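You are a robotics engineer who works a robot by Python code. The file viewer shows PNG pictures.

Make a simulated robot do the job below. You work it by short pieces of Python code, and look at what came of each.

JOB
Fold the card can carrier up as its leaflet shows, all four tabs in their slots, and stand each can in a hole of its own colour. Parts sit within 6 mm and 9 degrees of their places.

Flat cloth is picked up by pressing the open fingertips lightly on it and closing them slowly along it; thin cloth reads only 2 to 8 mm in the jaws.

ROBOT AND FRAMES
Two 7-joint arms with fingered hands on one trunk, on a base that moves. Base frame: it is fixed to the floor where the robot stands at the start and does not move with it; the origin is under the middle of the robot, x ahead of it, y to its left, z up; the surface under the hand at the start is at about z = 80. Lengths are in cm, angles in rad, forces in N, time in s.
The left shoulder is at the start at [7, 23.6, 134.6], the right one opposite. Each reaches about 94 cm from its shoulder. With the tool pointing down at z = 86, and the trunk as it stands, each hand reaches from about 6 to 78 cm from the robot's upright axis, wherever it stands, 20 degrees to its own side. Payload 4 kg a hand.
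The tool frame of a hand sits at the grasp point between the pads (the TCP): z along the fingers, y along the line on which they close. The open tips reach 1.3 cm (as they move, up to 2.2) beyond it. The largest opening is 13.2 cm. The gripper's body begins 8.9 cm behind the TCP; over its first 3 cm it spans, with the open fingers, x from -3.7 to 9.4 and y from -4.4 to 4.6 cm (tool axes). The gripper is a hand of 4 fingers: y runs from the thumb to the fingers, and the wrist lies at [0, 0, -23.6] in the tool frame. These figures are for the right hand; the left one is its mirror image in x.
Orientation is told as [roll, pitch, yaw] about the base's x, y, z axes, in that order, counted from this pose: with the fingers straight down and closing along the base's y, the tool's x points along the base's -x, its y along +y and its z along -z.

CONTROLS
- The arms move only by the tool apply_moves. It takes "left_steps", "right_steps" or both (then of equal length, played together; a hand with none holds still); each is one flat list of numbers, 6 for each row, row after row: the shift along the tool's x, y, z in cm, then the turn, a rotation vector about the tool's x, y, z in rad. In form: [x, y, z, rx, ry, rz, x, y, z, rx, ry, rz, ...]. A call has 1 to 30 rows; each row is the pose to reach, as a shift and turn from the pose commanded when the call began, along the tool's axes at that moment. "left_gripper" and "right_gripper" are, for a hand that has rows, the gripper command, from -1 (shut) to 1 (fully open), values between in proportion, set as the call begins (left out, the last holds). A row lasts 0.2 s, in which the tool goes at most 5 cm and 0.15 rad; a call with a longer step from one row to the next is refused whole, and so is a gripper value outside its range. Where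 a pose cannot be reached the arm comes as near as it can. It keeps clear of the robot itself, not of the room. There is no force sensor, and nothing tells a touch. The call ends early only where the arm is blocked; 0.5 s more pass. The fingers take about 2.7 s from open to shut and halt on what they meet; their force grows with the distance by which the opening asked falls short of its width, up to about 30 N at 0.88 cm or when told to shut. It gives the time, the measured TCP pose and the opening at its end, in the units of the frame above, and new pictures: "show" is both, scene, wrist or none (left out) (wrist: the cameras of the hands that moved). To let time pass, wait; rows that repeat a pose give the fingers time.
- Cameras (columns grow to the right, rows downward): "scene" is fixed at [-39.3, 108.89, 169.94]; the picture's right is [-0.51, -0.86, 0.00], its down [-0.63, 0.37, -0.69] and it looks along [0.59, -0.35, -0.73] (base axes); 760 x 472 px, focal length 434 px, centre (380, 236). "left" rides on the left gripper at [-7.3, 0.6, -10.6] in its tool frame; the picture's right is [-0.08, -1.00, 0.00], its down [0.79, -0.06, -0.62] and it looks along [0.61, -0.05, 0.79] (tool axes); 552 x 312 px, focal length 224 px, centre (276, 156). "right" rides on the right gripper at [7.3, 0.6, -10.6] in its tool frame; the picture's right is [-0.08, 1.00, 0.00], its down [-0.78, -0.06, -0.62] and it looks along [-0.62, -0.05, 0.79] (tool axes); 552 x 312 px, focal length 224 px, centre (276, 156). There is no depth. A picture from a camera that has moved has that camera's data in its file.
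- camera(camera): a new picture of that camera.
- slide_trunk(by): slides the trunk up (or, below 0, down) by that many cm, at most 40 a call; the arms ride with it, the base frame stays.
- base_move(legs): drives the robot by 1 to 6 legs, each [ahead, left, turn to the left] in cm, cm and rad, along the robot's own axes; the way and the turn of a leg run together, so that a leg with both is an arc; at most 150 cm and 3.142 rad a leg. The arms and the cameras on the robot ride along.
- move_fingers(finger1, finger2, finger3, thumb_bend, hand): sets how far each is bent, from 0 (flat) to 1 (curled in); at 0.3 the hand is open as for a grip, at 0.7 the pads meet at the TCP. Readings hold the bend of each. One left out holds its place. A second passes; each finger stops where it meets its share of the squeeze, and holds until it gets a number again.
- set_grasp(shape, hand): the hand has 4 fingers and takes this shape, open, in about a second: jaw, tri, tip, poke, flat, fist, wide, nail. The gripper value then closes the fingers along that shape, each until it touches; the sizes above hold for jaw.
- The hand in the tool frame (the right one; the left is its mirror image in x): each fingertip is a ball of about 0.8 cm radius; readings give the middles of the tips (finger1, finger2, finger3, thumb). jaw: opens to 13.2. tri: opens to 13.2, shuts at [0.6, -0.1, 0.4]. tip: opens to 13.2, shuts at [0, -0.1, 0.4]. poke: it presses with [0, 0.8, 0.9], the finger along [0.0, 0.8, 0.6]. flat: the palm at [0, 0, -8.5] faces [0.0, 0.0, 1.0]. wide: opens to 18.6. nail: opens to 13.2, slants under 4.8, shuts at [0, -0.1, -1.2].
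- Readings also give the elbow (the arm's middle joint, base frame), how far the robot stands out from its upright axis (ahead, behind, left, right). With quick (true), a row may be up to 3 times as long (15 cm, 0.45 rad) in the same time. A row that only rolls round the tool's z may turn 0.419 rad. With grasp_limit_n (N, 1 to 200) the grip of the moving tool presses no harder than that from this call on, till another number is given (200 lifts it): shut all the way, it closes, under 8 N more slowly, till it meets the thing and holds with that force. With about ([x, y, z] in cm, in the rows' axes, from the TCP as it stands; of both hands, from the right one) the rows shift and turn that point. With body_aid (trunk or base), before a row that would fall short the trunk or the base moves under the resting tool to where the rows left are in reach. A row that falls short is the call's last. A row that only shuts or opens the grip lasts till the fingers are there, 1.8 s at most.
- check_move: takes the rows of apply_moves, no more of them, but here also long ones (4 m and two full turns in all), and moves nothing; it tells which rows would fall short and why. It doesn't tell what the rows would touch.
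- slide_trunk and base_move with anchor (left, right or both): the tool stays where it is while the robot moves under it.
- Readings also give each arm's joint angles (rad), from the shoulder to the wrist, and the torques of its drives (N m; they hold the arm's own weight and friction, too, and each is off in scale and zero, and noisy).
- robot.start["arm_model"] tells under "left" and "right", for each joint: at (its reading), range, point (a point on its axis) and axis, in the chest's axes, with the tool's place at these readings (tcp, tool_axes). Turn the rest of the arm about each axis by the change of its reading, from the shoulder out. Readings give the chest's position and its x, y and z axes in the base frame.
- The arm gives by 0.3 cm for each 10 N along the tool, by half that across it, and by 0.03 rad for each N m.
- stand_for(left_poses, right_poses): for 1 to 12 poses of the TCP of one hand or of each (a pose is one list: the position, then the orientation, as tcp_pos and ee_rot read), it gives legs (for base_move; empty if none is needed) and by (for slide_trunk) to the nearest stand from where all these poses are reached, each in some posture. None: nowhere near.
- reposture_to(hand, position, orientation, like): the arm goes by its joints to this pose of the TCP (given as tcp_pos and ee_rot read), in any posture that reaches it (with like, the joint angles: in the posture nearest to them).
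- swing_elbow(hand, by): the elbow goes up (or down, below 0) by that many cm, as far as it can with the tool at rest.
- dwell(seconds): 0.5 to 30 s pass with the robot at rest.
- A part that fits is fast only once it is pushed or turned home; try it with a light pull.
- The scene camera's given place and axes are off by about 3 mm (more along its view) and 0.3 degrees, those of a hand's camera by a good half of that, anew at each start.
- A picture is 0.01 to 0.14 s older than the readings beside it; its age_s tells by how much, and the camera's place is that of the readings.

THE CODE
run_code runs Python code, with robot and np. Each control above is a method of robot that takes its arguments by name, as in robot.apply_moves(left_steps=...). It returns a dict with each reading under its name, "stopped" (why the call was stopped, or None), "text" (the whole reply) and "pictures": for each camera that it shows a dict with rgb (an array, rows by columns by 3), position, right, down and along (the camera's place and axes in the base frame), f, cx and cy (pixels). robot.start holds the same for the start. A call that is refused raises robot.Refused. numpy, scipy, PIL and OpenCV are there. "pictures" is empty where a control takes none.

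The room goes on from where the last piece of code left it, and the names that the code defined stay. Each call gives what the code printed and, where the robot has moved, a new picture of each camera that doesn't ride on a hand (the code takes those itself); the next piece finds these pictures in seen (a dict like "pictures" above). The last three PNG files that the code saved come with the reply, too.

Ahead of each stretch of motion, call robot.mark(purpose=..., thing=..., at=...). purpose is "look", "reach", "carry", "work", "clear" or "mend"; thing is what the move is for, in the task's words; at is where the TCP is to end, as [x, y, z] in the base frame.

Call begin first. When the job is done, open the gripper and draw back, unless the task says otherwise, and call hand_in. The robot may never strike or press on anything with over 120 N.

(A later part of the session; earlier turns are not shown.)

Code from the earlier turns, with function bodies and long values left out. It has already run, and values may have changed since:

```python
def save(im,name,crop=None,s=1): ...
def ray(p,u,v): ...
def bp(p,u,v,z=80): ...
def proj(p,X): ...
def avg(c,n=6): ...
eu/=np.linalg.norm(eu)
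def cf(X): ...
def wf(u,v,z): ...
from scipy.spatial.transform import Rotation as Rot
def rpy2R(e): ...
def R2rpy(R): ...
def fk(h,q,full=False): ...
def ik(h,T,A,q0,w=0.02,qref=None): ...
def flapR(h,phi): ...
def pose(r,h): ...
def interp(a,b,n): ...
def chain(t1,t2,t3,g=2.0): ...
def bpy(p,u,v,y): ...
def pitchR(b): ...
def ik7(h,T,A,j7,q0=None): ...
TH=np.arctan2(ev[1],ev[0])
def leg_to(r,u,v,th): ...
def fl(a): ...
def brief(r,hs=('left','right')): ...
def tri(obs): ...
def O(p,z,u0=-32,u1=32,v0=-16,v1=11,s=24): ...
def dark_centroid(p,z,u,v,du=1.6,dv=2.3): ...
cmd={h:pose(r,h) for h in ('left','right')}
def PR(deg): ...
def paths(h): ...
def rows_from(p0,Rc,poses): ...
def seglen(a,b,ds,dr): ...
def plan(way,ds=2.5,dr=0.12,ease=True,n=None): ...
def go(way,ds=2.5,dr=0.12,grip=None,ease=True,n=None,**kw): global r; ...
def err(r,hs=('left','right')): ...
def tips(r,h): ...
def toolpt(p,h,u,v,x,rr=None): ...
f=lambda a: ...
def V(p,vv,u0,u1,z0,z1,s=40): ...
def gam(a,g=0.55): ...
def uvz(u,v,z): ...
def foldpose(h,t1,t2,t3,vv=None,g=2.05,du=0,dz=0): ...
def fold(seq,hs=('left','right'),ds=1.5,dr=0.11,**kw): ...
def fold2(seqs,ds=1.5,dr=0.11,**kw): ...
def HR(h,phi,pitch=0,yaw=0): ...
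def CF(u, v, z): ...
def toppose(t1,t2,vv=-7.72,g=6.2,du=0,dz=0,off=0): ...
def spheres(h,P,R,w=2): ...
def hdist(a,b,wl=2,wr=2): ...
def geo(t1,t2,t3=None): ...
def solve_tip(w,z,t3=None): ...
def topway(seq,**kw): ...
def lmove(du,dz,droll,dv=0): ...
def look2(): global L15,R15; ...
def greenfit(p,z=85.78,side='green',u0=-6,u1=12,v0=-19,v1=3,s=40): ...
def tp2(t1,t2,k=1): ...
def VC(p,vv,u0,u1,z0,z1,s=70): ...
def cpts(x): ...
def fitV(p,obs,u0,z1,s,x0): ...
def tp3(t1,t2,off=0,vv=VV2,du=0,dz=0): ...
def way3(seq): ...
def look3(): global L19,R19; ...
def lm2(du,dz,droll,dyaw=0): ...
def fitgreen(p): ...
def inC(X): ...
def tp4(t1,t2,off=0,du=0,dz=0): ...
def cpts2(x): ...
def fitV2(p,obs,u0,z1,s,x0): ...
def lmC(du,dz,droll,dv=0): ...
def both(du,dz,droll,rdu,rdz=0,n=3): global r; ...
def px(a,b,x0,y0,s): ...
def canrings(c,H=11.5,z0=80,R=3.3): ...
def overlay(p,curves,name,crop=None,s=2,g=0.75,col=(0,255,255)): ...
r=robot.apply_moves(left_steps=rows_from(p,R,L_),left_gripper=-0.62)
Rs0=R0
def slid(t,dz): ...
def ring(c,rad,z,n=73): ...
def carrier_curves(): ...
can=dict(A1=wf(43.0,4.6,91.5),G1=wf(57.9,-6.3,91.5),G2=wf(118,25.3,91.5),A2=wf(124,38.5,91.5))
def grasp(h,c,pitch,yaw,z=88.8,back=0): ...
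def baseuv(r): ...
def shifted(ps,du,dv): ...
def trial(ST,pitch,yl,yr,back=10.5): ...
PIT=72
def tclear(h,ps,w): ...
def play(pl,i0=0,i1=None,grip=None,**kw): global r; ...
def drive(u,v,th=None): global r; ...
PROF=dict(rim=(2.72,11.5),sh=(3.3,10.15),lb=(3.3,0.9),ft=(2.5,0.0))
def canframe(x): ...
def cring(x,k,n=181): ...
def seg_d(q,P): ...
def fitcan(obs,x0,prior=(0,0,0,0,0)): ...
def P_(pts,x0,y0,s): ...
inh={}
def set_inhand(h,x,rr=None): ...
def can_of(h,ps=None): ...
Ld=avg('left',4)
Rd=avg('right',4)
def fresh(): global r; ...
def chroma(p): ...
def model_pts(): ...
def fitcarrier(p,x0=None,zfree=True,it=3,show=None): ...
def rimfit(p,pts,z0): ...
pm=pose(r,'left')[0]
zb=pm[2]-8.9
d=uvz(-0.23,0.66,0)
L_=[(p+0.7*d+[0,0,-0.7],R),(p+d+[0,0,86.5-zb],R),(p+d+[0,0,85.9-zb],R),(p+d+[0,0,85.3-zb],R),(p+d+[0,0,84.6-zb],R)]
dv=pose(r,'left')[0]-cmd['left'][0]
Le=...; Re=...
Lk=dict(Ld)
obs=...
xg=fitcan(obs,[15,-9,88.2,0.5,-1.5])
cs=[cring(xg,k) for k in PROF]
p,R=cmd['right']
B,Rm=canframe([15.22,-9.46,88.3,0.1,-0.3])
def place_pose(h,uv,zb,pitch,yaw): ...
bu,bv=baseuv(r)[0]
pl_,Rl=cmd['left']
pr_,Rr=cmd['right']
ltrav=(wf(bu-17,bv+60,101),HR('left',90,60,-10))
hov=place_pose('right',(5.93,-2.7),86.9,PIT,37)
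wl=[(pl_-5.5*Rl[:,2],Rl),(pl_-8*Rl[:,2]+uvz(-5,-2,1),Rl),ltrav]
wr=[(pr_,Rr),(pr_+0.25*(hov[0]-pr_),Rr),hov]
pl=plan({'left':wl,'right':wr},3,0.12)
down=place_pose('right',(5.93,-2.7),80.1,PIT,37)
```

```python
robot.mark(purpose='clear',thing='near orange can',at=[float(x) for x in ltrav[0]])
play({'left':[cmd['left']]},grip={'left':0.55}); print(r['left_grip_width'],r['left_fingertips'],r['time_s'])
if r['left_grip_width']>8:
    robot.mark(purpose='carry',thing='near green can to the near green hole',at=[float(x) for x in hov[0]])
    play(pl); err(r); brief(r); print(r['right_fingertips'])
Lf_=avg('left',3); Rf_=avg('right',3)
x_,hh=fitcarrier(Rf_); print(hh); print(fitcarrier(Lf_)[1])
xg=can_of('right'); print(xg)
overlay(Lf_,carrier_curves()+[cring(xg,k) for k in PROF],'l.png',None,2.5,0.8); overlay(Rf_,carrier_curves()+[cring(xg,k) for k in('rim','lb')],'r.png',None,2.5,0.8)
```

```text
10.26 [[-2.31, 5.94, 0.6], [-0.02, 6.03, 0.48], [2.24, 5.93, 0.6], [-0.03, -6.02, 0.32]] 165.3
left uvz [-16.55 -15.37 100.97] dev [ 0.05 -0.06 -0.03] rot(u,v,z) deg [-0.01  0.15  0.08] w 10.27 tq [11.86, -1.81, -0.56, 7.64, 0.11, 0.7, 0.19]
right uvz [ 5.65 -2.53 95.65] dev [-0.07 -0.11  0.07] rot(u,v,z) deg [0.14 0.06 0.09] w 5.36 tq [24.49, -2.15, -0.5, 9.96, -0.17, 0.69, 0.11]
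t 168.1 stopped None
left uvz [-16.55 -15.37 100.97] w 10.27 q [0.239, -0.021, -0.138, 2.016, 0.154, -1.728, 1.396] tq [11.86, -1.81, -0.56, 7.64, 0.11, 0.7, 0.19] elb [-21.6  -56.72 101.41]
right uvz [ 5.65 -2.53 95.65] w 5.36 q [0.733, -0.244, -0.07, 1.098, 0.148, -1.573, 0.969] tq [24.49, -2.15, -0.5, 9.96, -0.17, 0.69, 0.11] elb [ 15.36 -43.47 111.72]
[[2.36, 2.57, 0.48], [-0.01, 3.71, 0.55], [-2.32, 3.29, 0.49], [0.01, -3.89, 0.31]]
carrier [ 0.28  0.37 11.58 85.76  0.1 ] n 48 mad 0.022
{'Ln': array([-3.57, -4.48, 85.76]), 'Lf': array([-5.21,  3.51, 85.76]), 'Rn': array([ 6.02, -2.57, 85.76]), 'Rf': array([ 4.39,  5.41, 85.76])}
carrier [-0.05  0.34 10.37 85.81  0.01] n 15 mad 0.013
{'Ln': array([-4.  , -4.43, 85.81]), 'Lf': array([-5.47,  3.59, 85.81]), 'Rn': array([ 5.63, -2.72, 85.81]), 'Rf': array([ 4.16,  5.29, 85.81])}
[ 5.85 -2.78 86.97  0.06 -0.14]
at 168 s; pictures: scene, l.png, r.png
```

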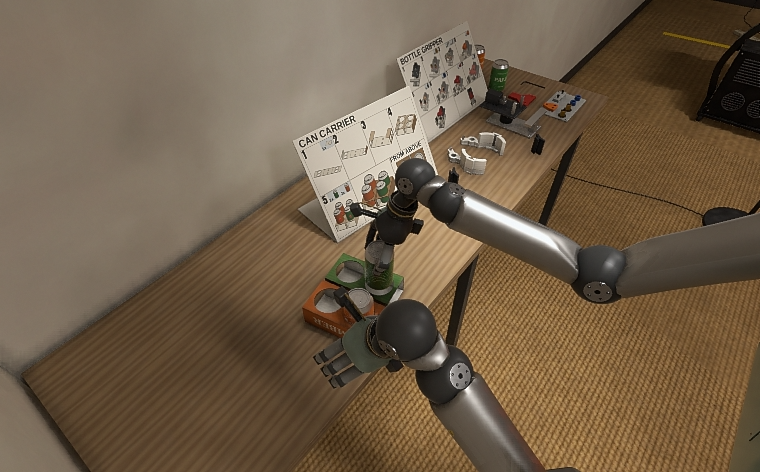

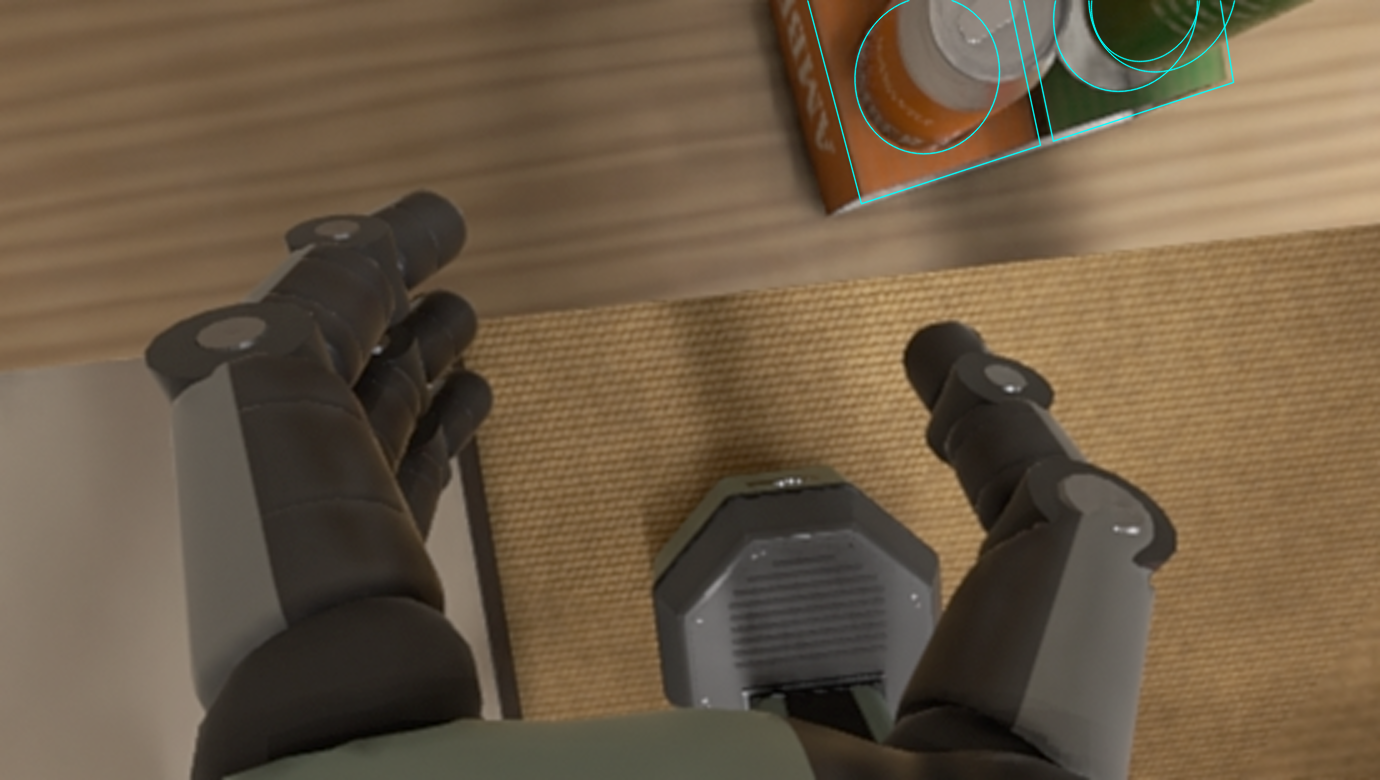

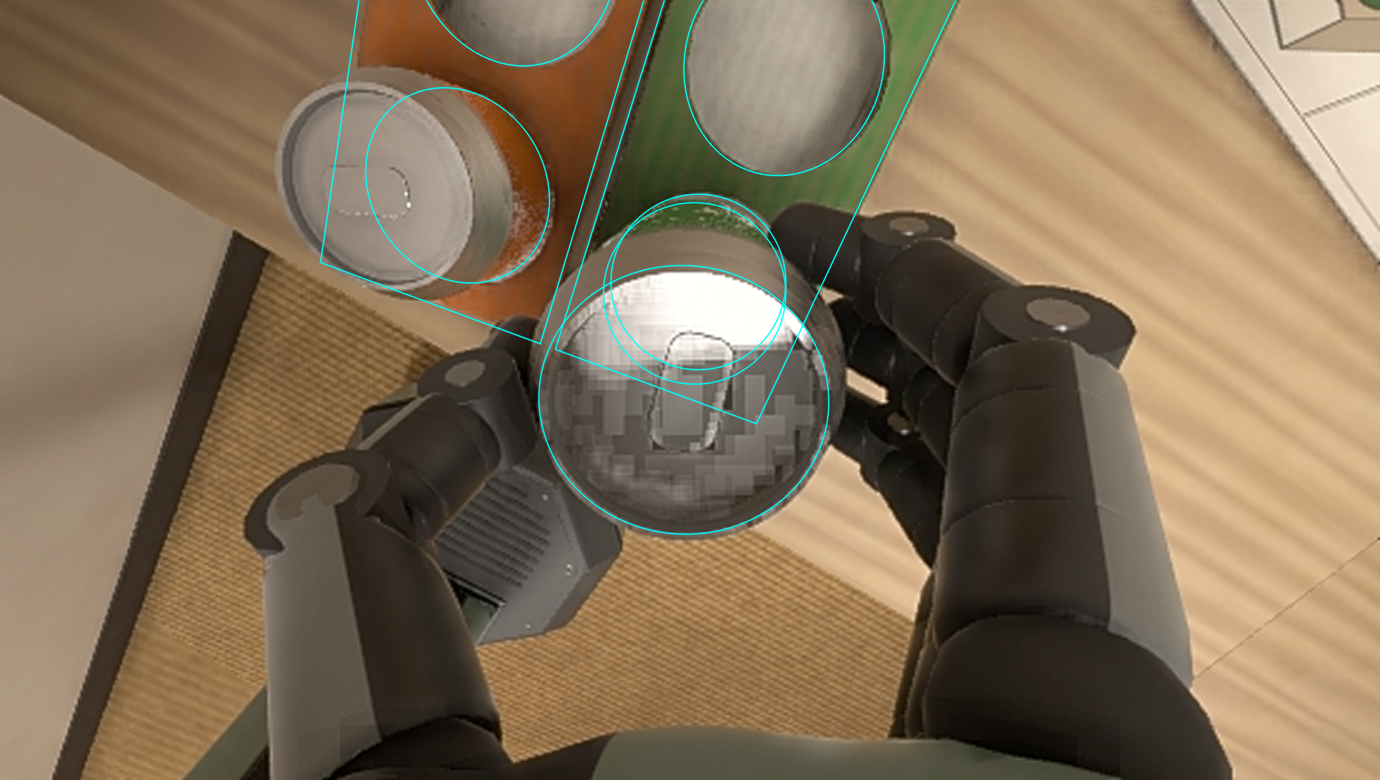

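```python
def lower(h,d,zb,label):
    global Le,Re
    p,R=cmd[h]
    robot.mark(purpose='carry',thing=label,at=[float(x) for x in p+d+[0,0,80.2-zb]])
    play({h:[(p+d+[0,0,min(-0.2,86.5-zb)],R),(p+d+[0,0,85.9-zb],R),(p+d+[0,0,85.3-zb],R),(p+d+[0,0,84.6-zb],R)]}); err(r,(h,)); print(r[h+'_fingertips'])
    dv=pose(r,h)[0]-cmd[h][0]
    if abs(dv[2])<0.35 and not r['stopped']:
        go({h:[(p+d+[0,0,80.75-zb],R),(p+d+[0,0,80.1-zb],R)]},1.2); err(r,(h,)); print(r[h+'_fingertips'])
    Le=avg('left',2); Re=avg('right',2)
    save(gam(Le['rgb'],0.8),'l.png',s=2); save(gam(Re['rgb'],0.8),'r.png',s=2)
lower('right',uvz(0.06,0.24,0),86.92,'near green can into the near green hole'); print(fitcarrier(Re))
```

```text
right uvz [ 5.73 -2.25 93.22] dev [-0.04 -0.07 -0.04] rot(u,v,z) deg [ 0.04 -0.01  0.09] w 5.35 tq [25.03, -2.14, -0.8, 10.16, -0.23, 0.75, 0.11]
[[2.36, 2.57, 0.48], [-0.01, 3.71, 0.55], [-2.32, 3.29, 0.49], [0.01, -3.89, 0.31]]
right uvz [ 5.7  -2.17 89.04] dev [-0.08  0.01  0.28] rot(u,v,z) deg [0.14 0.06 0.15] w 5.28 tq [23.32, -1.7, -0.7, 9.09, -0.11, 0.61, 0.11]
[[2.27, 2.59, 0.55], [-0.01, 3.71, 0.55], [-2.32, 3.29, 0.49], [0.01, -3.89, 0.31]]
carrier [-0.05  0.35  9.76 86.27 -0.1 ] n 33 mad 0.096
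(array([-0.05,  0.35,  9.76, 86.27]), {'Ln': array([-4.06, -4.38, 86.27]), 'Lf': array([-5.44,  3.67, 86.27]), 'Rn': array([ 5.59, -2.77, 86.27]), 'Rf': array([ 4.21,  5.26, 86.27])})
at 171 s; pictures: scene, l.png, r.png
```

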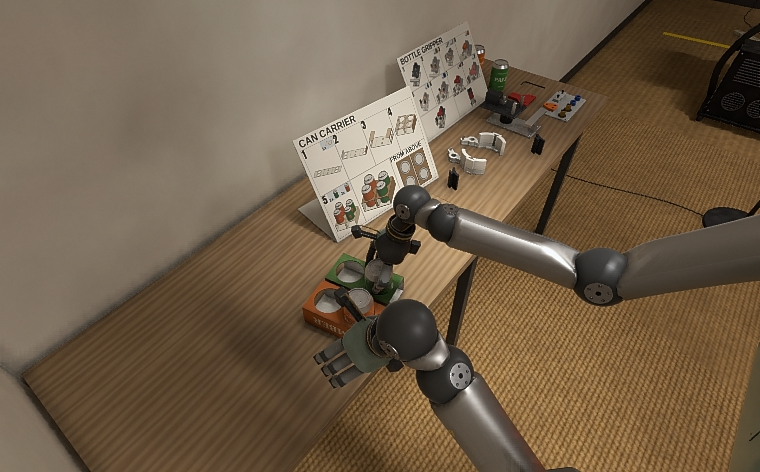

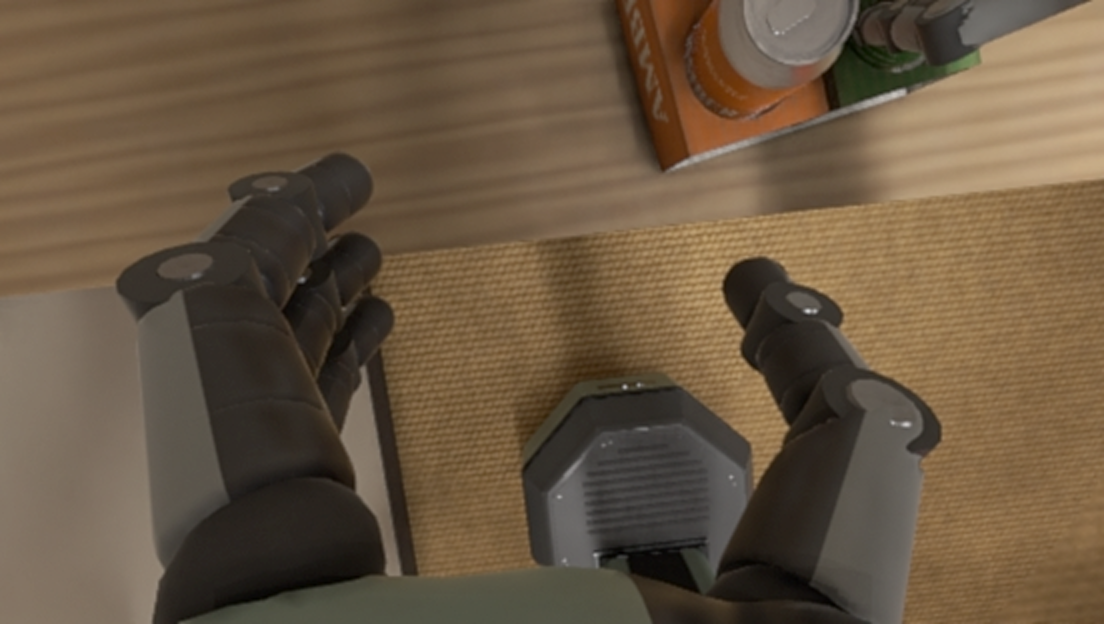

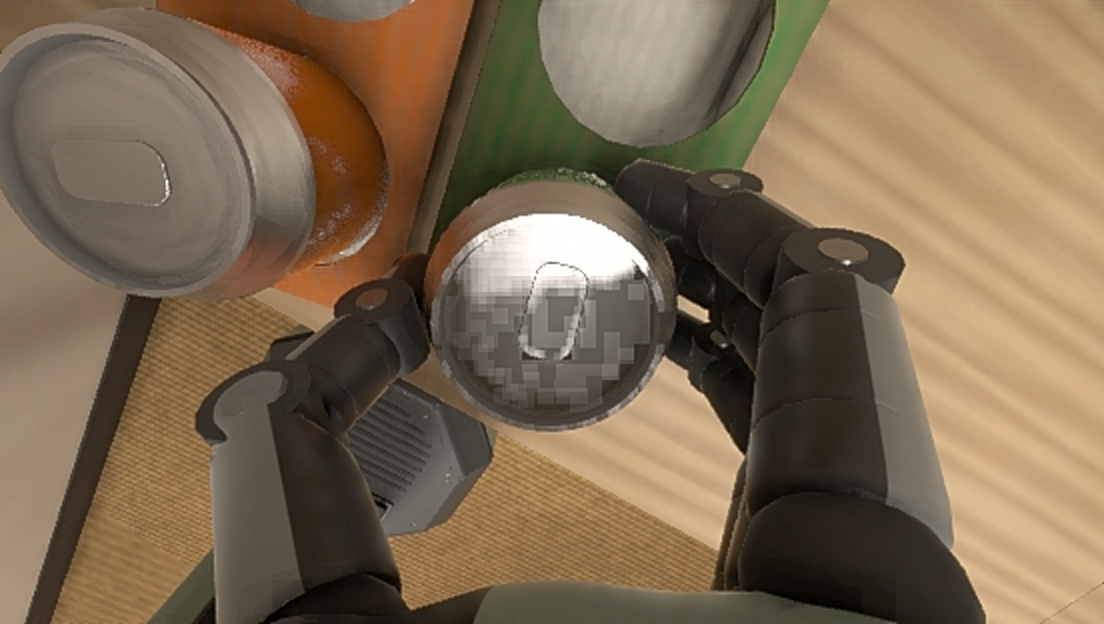

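```python
def ray_u(p,a,b,u):
    d=ray(p,a,b); t=(u-cf(p['position'])[0])/(d@eu); return cf(p['position']+t*d)
S=avg('scene',3)
print('leaf2 TR',ray_u(S,468,22,111.5),'TL',ray_u(S,397,58,69.5)); print('leaf1 TL',ray_u(S,293,141,15.5),'TR',ray_u(S,408,86,57))
def basepose(u,v,hd): return wf(u,v,0),Rot.from_euler('z',TH+np.radians(hd)).as_matrix()
def here():
    x,y,a=r['robot x, y, heading']; return np.array([x,y,0.]),Rot.from_euler('z',a).as_matrix()
def xfer(ps,Bf,Bt):  # pose seen from base Bf -> same relative pose at base Bt
    M=Bt[1]@Bf[1].T; return (Bt[0]+M@(ps[0]-Bf[0]),M@ps[1])
STF=(113,-39,-20); BF=basepose(*STF); Bn=here(); bu,bv=baseuv(r)[0]
ltrav=(wf(bu-28,bv+52,101),HR('left',90,58,0)); rtrav=(wf(bu+2,bv+57,100),HR('right',90,62,32))
print(cf(xfer(ltrav,Bn,BF)[0]),cf(xfer(rtrav,Bn,BF)[0]),hdist(ltrav,rtrav,10,10))
PG,YG,PA,YA=65,20,60,-14
pr_,Rr=cmd['right']; pl_,Rl=cmd['left']
wr=[(pr_-5.5*Rr[:,2],Rr),(pr_-10*Rr[:,2]+uvz(0,-2,0.5),Rr),rtrav]; wl=[(pl_+0.3*(ltrav[0]-pl_),Rl),(pl_+0.6*(ltrav[0]-pl_),Rl),ltrav]
pl=plan({'left':wl,'right':wr},3.5,0.12); print(len(pl['left']),min(hdist(a,b,10,9) for a,b in zip(pl['left'],pl['right'])))
gG=[xfer(grasp('right',can['G2'],PG,YG,back=b),BF,Bn) for b in(10.5,6,0)]
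gA=[xfer(grasp('left',can['A2'],PA,YA,back=b),BF,Bn) for b in(12,6,0)]
print('hd',[round(hdist(ltrav,g,10,10),1) for g in gG],[round(hdist(g,rtrav,10,7),1) for g in gA])
print(robot.check_move(right_steps=rows_from(pr_,Rr,pl['right']+gG+[(gG[-1][0]+[0,0,4],gG[-1][1]),rtrav]))['text'].split('right fingertips')[0])
print(robot.check_move(left_steps=rows_from(pl_,Rl,pl['left']+gA+[(gA[-1][0]+[0,0,4],gA[-1][1]),ltrav]))['text'].split('left fingertips')[0])
```

```text
leaf2 TR [111.5   37.88 106.08] TL [ 69.5   39.84 106.57]
leaf1 TL [ 15.5   32.06 106.56] TR [ 57.    26.29 106.31]
[104.27  19.41 101.  ] [134.19  13.95 100.  ] 12.196843402953203
8 12.636915162544174
hd [np.float64(-1.2), np.float64(0.7), np.float64(4.2)] [np.float64(9.9), np.float64(9.3), np.float64(10.8)]
right hand would fall short: row 9, 10, 11, 12, 13 (row 9: the arm would meet the robot's body; short by 10.1 cm and 0.087 rad; another posture of the arm reaches the last pose; with body_aid the robot looks for a place from which the rows are in reach)

every row is in reach
at 171 s; pictures: scene
```

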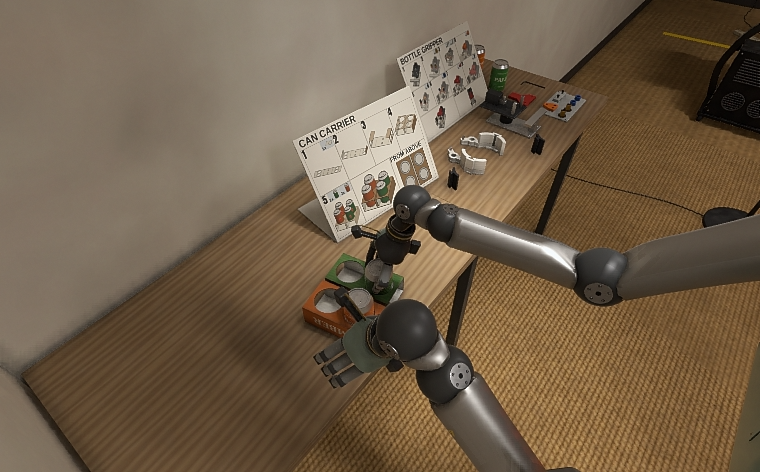

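```python
ltrav=(wf(bu-33,bv+52,101),HR('left',90,58,0))
wl=[(pl_+0.3*(ltrav[0]-pl_),Rl),(pl_+0.6*(ltrav[0]-pl_),Rl),ltrav]
pl=plan({'left':wl,'right':wr},3.5,0.12); print('hd',[round(hdist(ltrav,g,10,10),1) for g in gG])
t=robot.check_move(left_steps=rows_from(pl_,Rl,pl['left']),right_steps=rows_from(pr_,Rr,pl['right']))['text'].split('left fingertips')[0]; print(t)
if 'every row' in t:
    robot.mark(purpose='clear',thing='near green can',at=[float(x) for x in rtrav[0]])
    play({'right':[cmd['right']]},grip={'right':0.32}); print(r['right_grip_width'],r['right_fingertips'])
    play(pl); brief(r)
    Lg=avg('left',2); Rg=avg('right',3); save(gam(Rg['rgb'],0.8),'r.png',s=2)
    Bn=here()
    gG=[xfer(grasp('right',can['G2'],PG,YG,back=b),BF,Bn) for b in(10.5,6,0)]
    print(robot.check_move(right_steps=rows_from(*cmd['right'],gG+[(gG[-1][0]+[0,0,4],gG[-1][1]),rtrav]))['text'].split('right fingertips')[0])
    print(leg_to(r,STF[0],STF[1],TH+np.radians(STF[2])))
```

```text
hd [np.float64(2.8), np.float64(4.2), np.float64(7.4)]
every row is in reach

8.69 [[2.32, 5.19, 0.5], [0.05, 5.19, 0.61], [-2.31, 5.09, 0.5], [-0.02, -5.22, 0.28]]
t 175.0 stopped None
left uvz [-32.66 -23.35 101.04] w 10.27 q [0.079, -0.11, 0.3, 2.253, 0.213, -1.763, 1.045] tq [9.02, -0.32, -1.19, 7.06, -0.04, 0.63, 0.11] elb [-20.12 -62.53 100.41]
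right uvz [  2.32 -18.48  99.89] w 8.73 q [0.276, -0.112, -0.442, 1.92, 0.398, -1.744, 1.087] tq [14.09, -3.43, 1.03, 7.81, -0.24, 0.61, 0.05] elb [ 18.86 -56.24 102.2 ]
right hand would fall short: row 1, 2, 3, 4, 5 (row 1: the arm would meet the robot's body; short by 7.1 cm and 0.07 rad; another posture of the arm reaches the last pose; with body_aid the robot looks for a place from which the rows are in reach)

[55.7734982982758, -105.0030902371552, -0.34549882105466867]
at 175 s; pictures: scene, r.png
```

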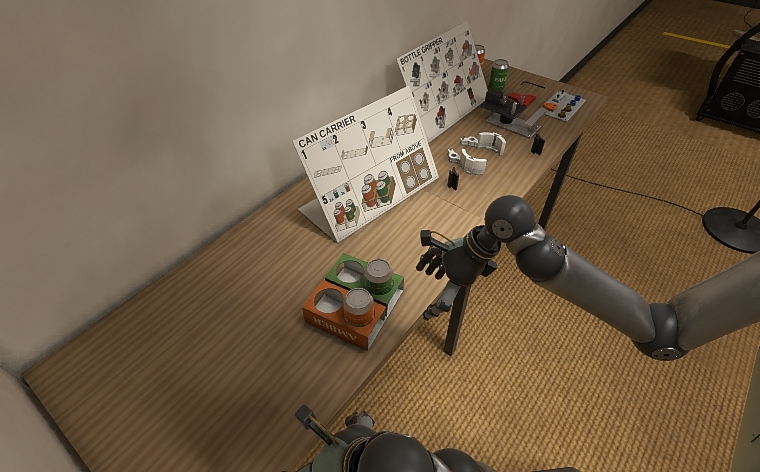

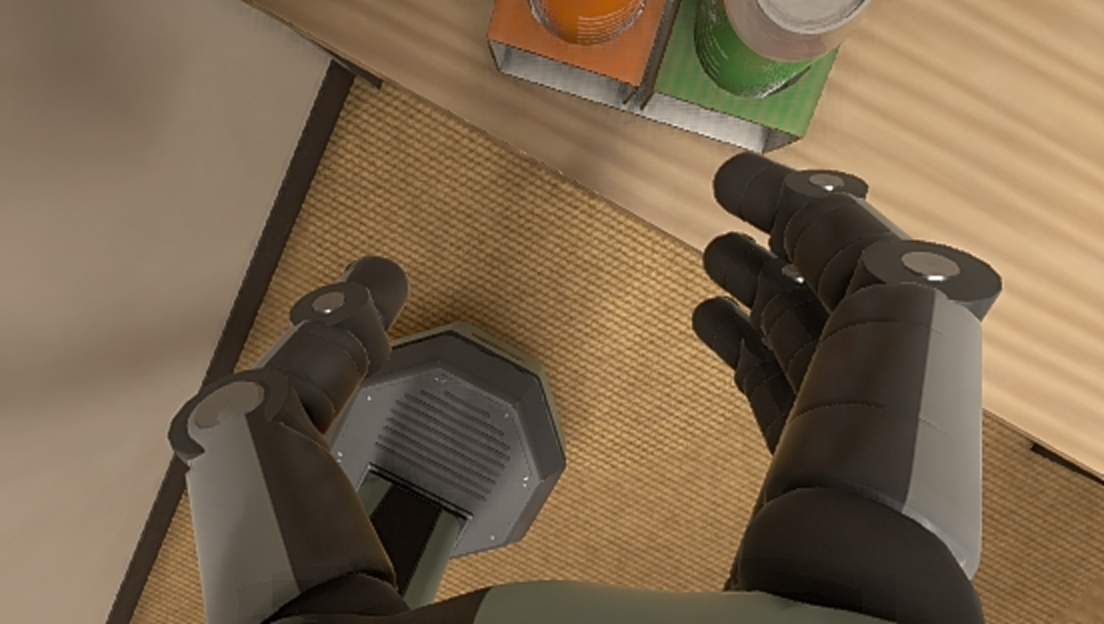

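```python
def chk(h,poses):
    t=robot.check_move(**{h+'_steps':rows_from(*cmd[h],poses)})['text'].split(h+' fingertips')[0].strip(); return t[:150]
Bn=here()
for ST in[(113,-39,-20),(110,-38,-15),(108,-37,-12),(106,-35,-12),(104,-34,-15),(112,-39,-10),(108,-36,-5)]:
    BF=basepose(*ST)
    gG=[xfer(grasp('right',can['G2'],PG,YG,back=b),BF,Bn) for b in(10.5,6,0)]
    gA=[xfer(grasp('left',can['A2'],PA,YA,back=b),BF,Bn) for b in(12,6,0)]
    print(ST,'leg',round(np.hypot(135.5-ST[0],-11-ST[1])-31.2,1),'relG',np.round(cf(gG[0][0])[:2]-baseuv(r)[0],1),'hd',round(hdist(cmd['left'],gG[0],10,10),1),'relA',np.round(cf(gA[2][0])[:2]-baseuv(r)[0],1))
    print('   R',chk('right',gG+[(gG[-1][0]+[0,0,4],gG[-1][1])])); print('   L',chk('left',gA+[(gA[-1][0]+[0,0,4],gA[-1][1])]))
```

```text
(113, -39, -20) leg 4.7 relG [-14.1  58.6] hd 2.8 relA [-15.9  76.4]
   R right hand would fall short: row 1, 2, 3, 4 (row 1: the arm would meet the robot's body; short by 7.1 cm and 0.07 rad; another posture of the arm reac
   L every row is in reach
(110, -38, -15) leg 5.9 relG [-5.8 59.4] hd 10.2 relA [-6.  77.3]
   R right hand would fall short: row 2, 3, 4 (row 2: the arm would meet the robot's body; short by 4.5 cm and 0.0 rad; another posture of the arm reaches 
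   L every row is in reach
(108, -37, -12) leg 6.6 relG [-0.5 59.1] hd 15.0 relA [ 0.2 77. ]
   R right hand would fall short: row 2, 3, 4 (row 2: the arm would meet the robot's body; short by 2.3 cm and 0.0 rad; another posture of the arm reaches 
   L left hand would fall short: row 1, 2, 3, 4 (row 1: the arm would meet the other arm; short by 3.4 cm and 0.0 rad; another posture of the arm reaches t
(106, -35, -12) leg 6.8 relG [ 1.9 57.5] hd 17.1 relA [ 2.6 75.4]
   R right hand would fall short: row 3, 4 (row 3: the arm would meet the robot's body; short by 6.0 cm and 0.0 rad; another posture of the arm reaches the
   L left hand would fall short: row 1, 2, 3, 4 (row 1: the arm would meet the other arm; short by 5.4 cm and 0.0 rad; the last pose is in reach with the t
(104, -34, -15) leg 7.8 relG [ 1.  57.1] hd 16.6 relA [ 0.8 75. ]
   R right hand would fall short: row 2, 3, 4 (row 2: the arm would meet the robot's body; short by 1.0 cm and 0.0 rad; another posture of the arm reaches 
   L left hand would fall short: row 1, 2, 3, 4 (row 1: the arm would meet the other arm; short by 4.2 cm and 0.0 rad; the last pose is in reach with the t
(112, -39, -10) leg 5.4 relG [-2.7 60.4] hd 13.0 relA [-1.4 78.2]
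   R right hand would fall short: row 2, 3, 4 (row 2: the arm would meet the robot's body; short by 3.4 cm and 0.0 rad; another posture of the arm reaches 
   L every row is in reach
(108, -36, -5) leg 6.0 relG [ 6.8 57.7] hd 21.4 relA [ 9.7 75.4]
   R right hand would fall short: row 3, 4 (row 3: the arm would meet the robot's body; short by 3.5 cm and 0.0 rad; another posture of the arm reaches the
   L left hand would fall short: row 1, 2, 3, 4 (row 1: the arm would meet the other arm; short by 9.7 cm and 0.035 rad; the last pose is in reach with the
at 175 s; pictures: scene
```

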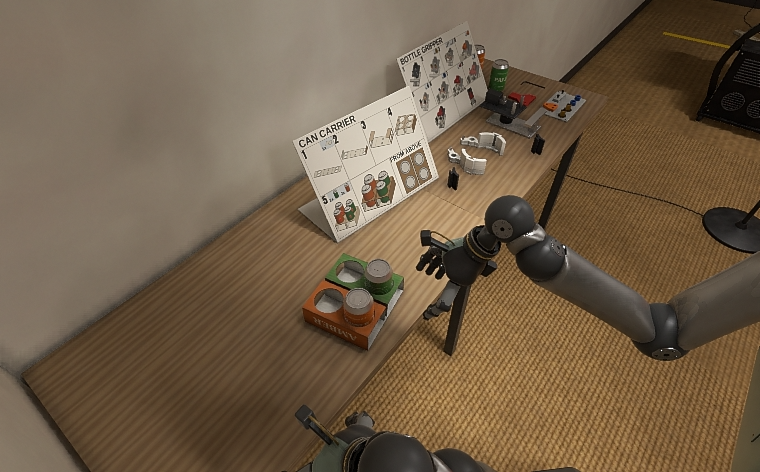

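```python
PG,YG=72,18
for ST in[(106,-42,0),(104,-43,0),(108,-42,-3)]:
    BF=basepose(*ST)
    gG=[xfer(grasp('right',can['G2'],PG,YG,back=b),BF,Bn) for b in(10.5,6,0)]
    hold=(gG[-1][0]+uvz(4,-6,10.5),gG[-1][1])
    print(ST,'relG',np.round(cf(gG[0][0])[:2]-baseuv(r)[0],1),chk('right',gG+[(gG[-1][0]+[0,0,4],gG[-1][1]),hold]))
```

```text
(106, -42, 0) relG [13.3 64. ] every row is in reach
(104, -43, 0) relG [15.3 65. ] every row is in reach
(108, -42, -3) relG [ 7.9 64.5] every row is in reach
at 175 s; pictures: scene
```

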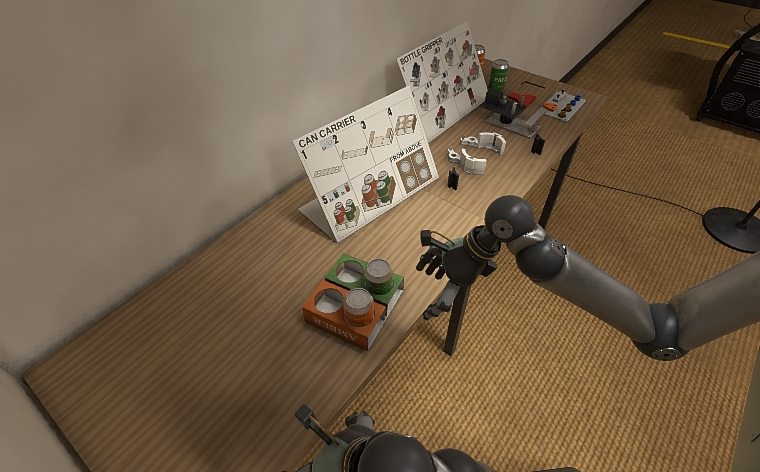

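```python
robot.mark(purpose='reach',thing='far green can',at=[float(x) for x in grasp('right',can['G2'],PG,YG)[0]])
drive(106,-42); brief(r)
Lh=avg('left',2); Rh=avg('right',3); S=avg('scene',2)
overlay(Rh,canrings(can['G2'])+canrings(can['A2']),'r.png',None,2.5,0.8); save(gam(Lh['rgb'],0.8),'l.png',s=2)
```

```text
stopped None (array([105.8, -41.7]), 0.359)
t 181.1 stopped None
left uvz [ 72.64  10.13 101.03] w 10.27 q [0.08, -0.11, 0.3, 2.251, 0.213, -1.763, 1.045] tq [8.81, 0.17, -1.6, 7.37, -0.14, 0.59, 0.14] elb [ 85.06 -29.15 100.28]
right uvz [107.67  15.13 100.12] w 8.73 q [0.278, -0.112, -0.44, 1.92, 0.396, -1.747, 1.086] tq [13.98, -3.15, 0.87, 7.73, -0.13, 0.63, 0.09] elb [124.4  -22.99 102.17]
at 181 s; pictures: scene, r.png, l.png
```

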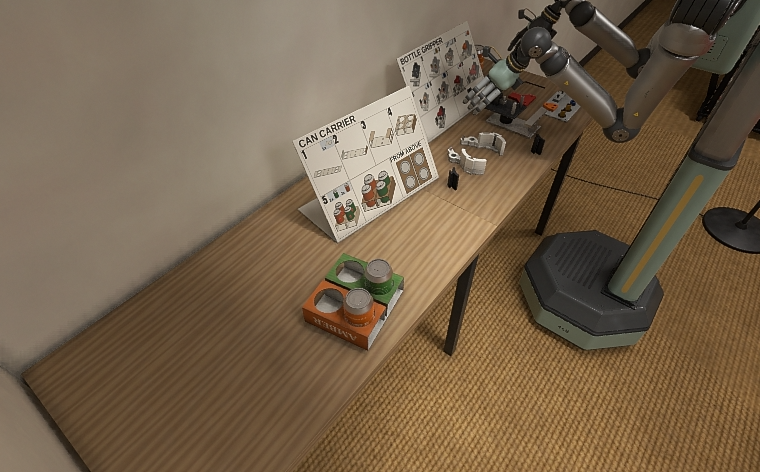

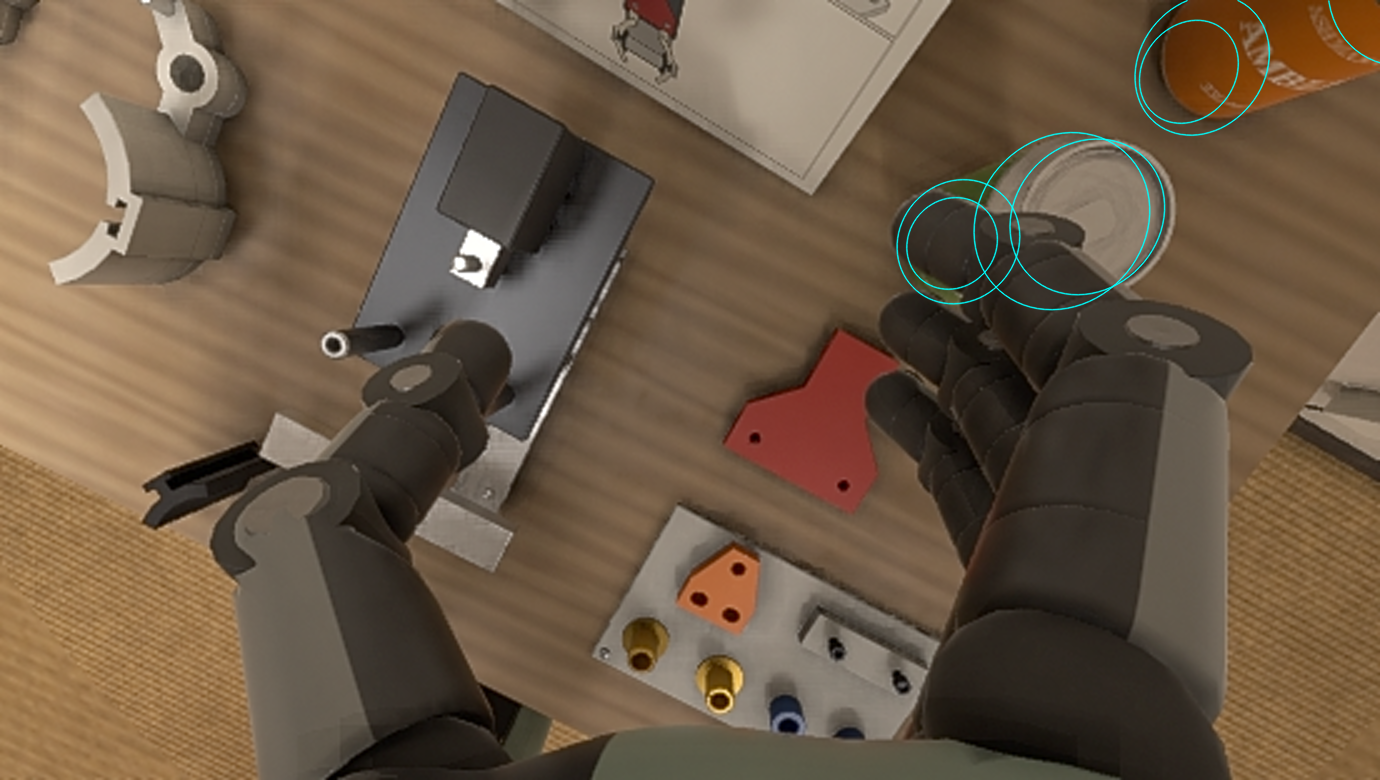

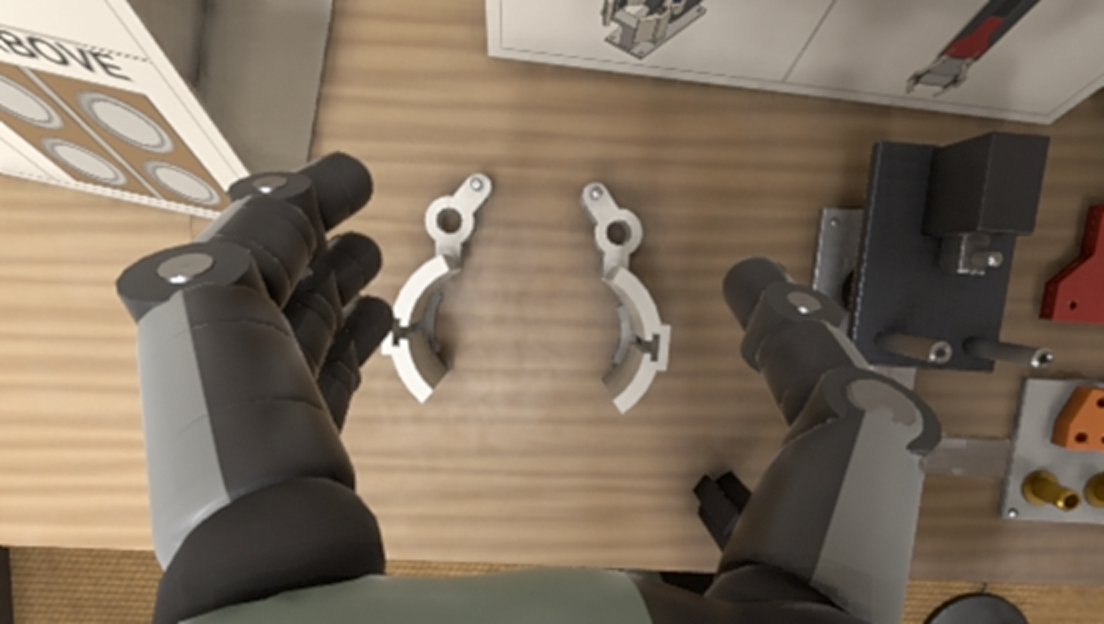

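```python
X,e=tri([(Rh,*px(335,345,0,0,2.5)),(Lh,*px(939,352,0,0,2))]); print('post',cf(X),e)
X,e=tri([(Rh,*px(490,87,0,0,2.5)),(Lh,*px(993,133,0,0,2))]); print('block',cf(X),e)
can['G2']=bp(Rh,*px(1097,218,0,0,2.5),z=91.5); print(cf(can['G2']))
xa=fitcan([(Rh,'lb',P_([(1163,60),(1172,88),(1200,112),(1172,20)],0,0,2.5),1),(Rh,'side',P_([(1300,100),(1370,75)],0,0,2.5),1)],[125,39.5,80,0,0],(0,0,10,10,10))
can['A2']=wf(xa[0],xa[1],91.5)
way=[grasp('right',can['G2'],PG,YG,back=11),grasp('right',can['G2'],PG,YG,back=6.3)]
robot.mark(purpose='reach',thing='far green can',at=[float(x) for x in grasp('right',can['G2'],PG,YG)[0]])
go({'right':way},3,grip={'right':0.6}); err(r,('right',)); brief(r,('right',))
Rh2=avg('right',3); overlay(Rh2,canrings(can['G2'])[:2]+canrings(can['A2']),'r.png',None,2.5,0.8)
```

```text
post [94.68  7.26 90.22] [np.float64(0.7649550630189519), np.float64(0.7395974508539194)]
block [96.1  19.3  89.81] [np.float64(0.2503677559018069), np.float64(0.24486797792897563)]
[118.33  25.49  91.5 ]
can [124.74  39.81  80.01   0.    -0.  ] top [124.74  39.81  91.51] tilt 0.0 lowest 80.01 rms 0.6
right uvz [119.06  23.47  94.75] dev [ 0.09 -0.04 -0.04] rot(u,v,z) deg [ 0.22 -0.16 -0.25] w 10.43 tq [17.92, 0.33, 0.6, 8.4, -0.05, 0.64, 0.14]
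t 183.0 stopped None
right uvz [119.06  23.47  94.75] w 10.43 q [0.461, -0.073, -0.227, 1.55, 0.421, -1.709, 1.089] tq [17.92, 0.33, 0.6, 8.4, -0.05, 0.64, 0.14] elb [126.51 -16.8  104.85]
at 183 s; pictures: scene, r.png
```

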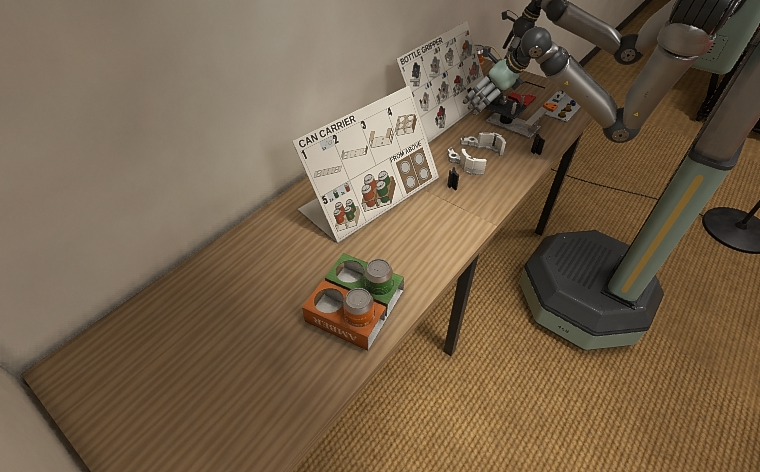

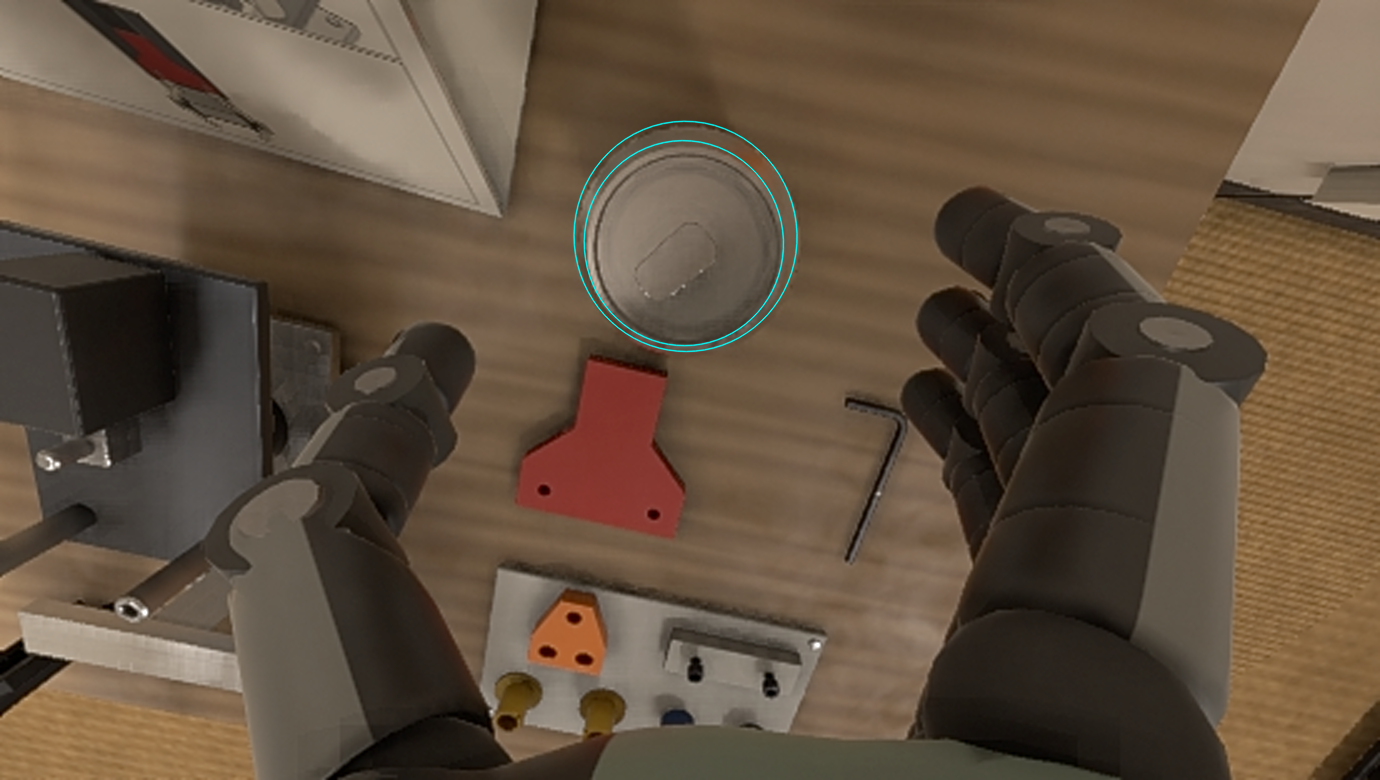

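```python
c=bp(Rh2,*px(689,248,0,0,2.5),z=91.5); print(cf(c)); hd_=HR('right',90,0,YG)[:,2]
can['G2']=c-0.25*hd_
gr=grasp('right',can['G2'],PG,YG)
go({'right':[gr]},2.0); err(r,('right',))
dev=np.linalg.norm(pose(r,'right')[0]-gr[0])
Ri0=avg('right',2); overlay(Ri0,canrings(can['G2'])[:2],'r0.png',None,2,0.8)
if dev<0.5:
    play({'right':[gr]},grip={'right':-1},grasp_limit_n=25); err(r,('right',)); print(r['right_fingertips'])
Ri=avg('right',3); overlay(Ri,canrings(can['G2'])[:2],'r.png',None,2,0.8)
bu,bv=baseuv(r)[0]
for dz,dv_,pt in[(13,-2,72),(13,-4,68),(13,-6,64)]:
    hold=(gr[0]+uvz(3,dv_,dz),HR('right',90,pt,YG)); print(dz,dv_,pt,chk('right',[(gr[0]+[0,0,4],gr[1]),hold]))
```

```text
[118.48  25.55  91.5 ]
right uvz [118.57  25.01  88.86] dev [-0.03 -0.17  0.06] rot(u,v,z) deg [ 0.28 -0.14 -0.25] w 10.43 tq [18.98, -1.04, -0.21, 8.18, -0.15, 0.63, 0.16]
right uvz [118.56  25.07  88.85] dev [-0.04 -0.11  0.05] rot(u,v,z) deg [ 0.28 -0.14 -0.25] w 5.65 tq [18.54, -1.19, -0.02, 8.53, -0.15, 0.6, 0.12]
[[2.28, 3.1, 0.46], [-0.02, 3.76, 0.42], [-2.32, 3.08, 0.51], [-0.05, -4.11, 0.44]]
13 -2 72 every row is in reach
13 -4 68 every row is in reach
13 -6 64 every row is in reach
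at 187 s; pictures: scene, r0.png, r.png
```

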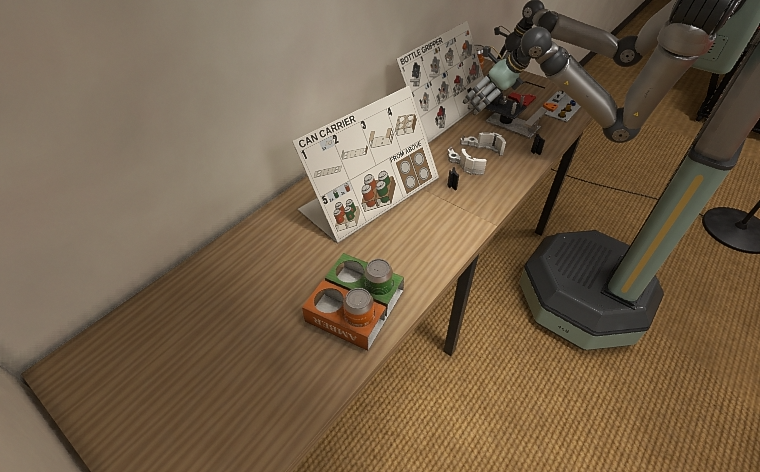

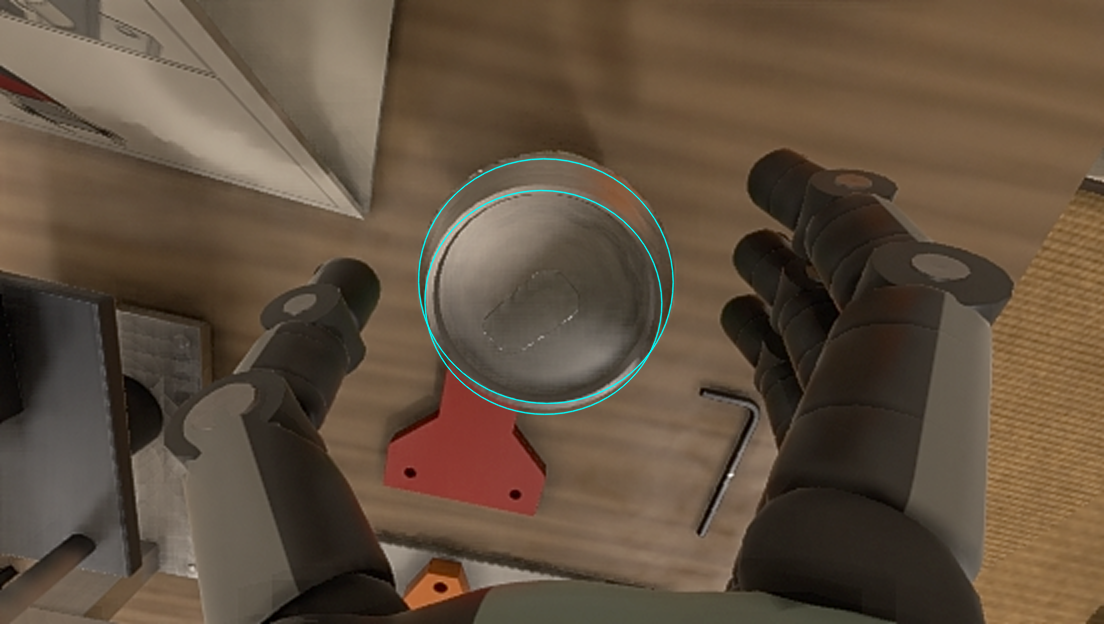

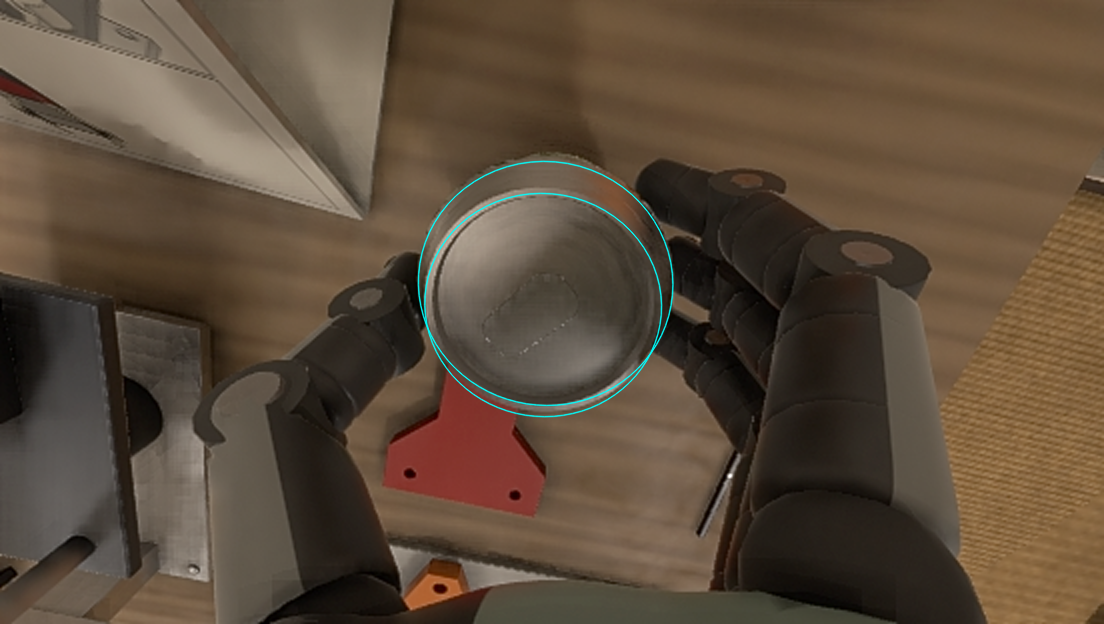

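```python
def tcp_from_cam(h,p):
    R=pose(r,h)[1]; return p['position']-R@np.array([7.3 if h=='right' else -7.3,0.6,-10.6]),R
c=cf(bp(Ri,*px(544,297,0,0,2),z=91.5)); p,R=tcp_from_cam('right',Ri); B,Rm=canframe([c[0],c[1],80,0,0]); inh['right']=(R.T@(B-p),R.T@Rm[:,2]); print(c,cf(p),inh['right'])
save(gam(Rh2['rgb'],0.6),'r.png',crop=(460,0,552,130),s=8)
print('skirting foot',cf(bp(Rh2,*px(1220,197,0,0,2.5),z=0)),cf(bp(Rh2,*px(1375,233,0,0,2.5),z=0)),cf(bp(Rh,*px(1292,433,0,0,2.5),z=0)))
print('table back edge (scene)',[cf(bp(S,a,b)) for a,b in[(25,372),(150,296),(290,203)]])
print('start right cam',[cf(bp(Rs0,*px(a,b,0,0,2))) for a,b in[(1100,338),(985,378),(465,505)]])
print('near edge',[cf(bp(Rs0,*px(a,b,0,0,2))) for a,b in[(5,150),(150,25)]],[cf(bp(Lh,*px(a,b,0,0,2))) for a,b in[(10,545),(600,567),(1090,583)]])
save(gam(Rs0['rgb'],0.6),'r0.png',crop=(170,190,290,312),s=8)
```

```text
[118.5   25.73  91.5 ] [118.71  25.22  88.76] (array([-2.22, -0.08,  8.49]), array([ 0.31,  0.  , -0.95]))
skirting foot [208.33  47.47   0.  ] [238.44  48.48  -0.  ] [223.28  47.25   0.  ]
table back edge (scene) [array([-57.81,  45.28,  80.  ]), array([-29.39,  42.24,  80.  ]), array([16.66, 40.15, 80.  ])]
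start right cam [array([47.18, 45.01, 80.  ]), array([57.05, 46.8 , 80.  ]), array([122.9 ,  45.42,  80.  ])]
near edge [array([126.92, -13.4 ,  80.  ]), array([109.48, -14.03,  80.  ])] [array([ 33.26, -13.38,  80.  ]), array([ 78.86, -13.38,  80.  ]), array([121.  , -13.19,  80.  ])]
at 187 s; pictures: r.png, r0.png
```

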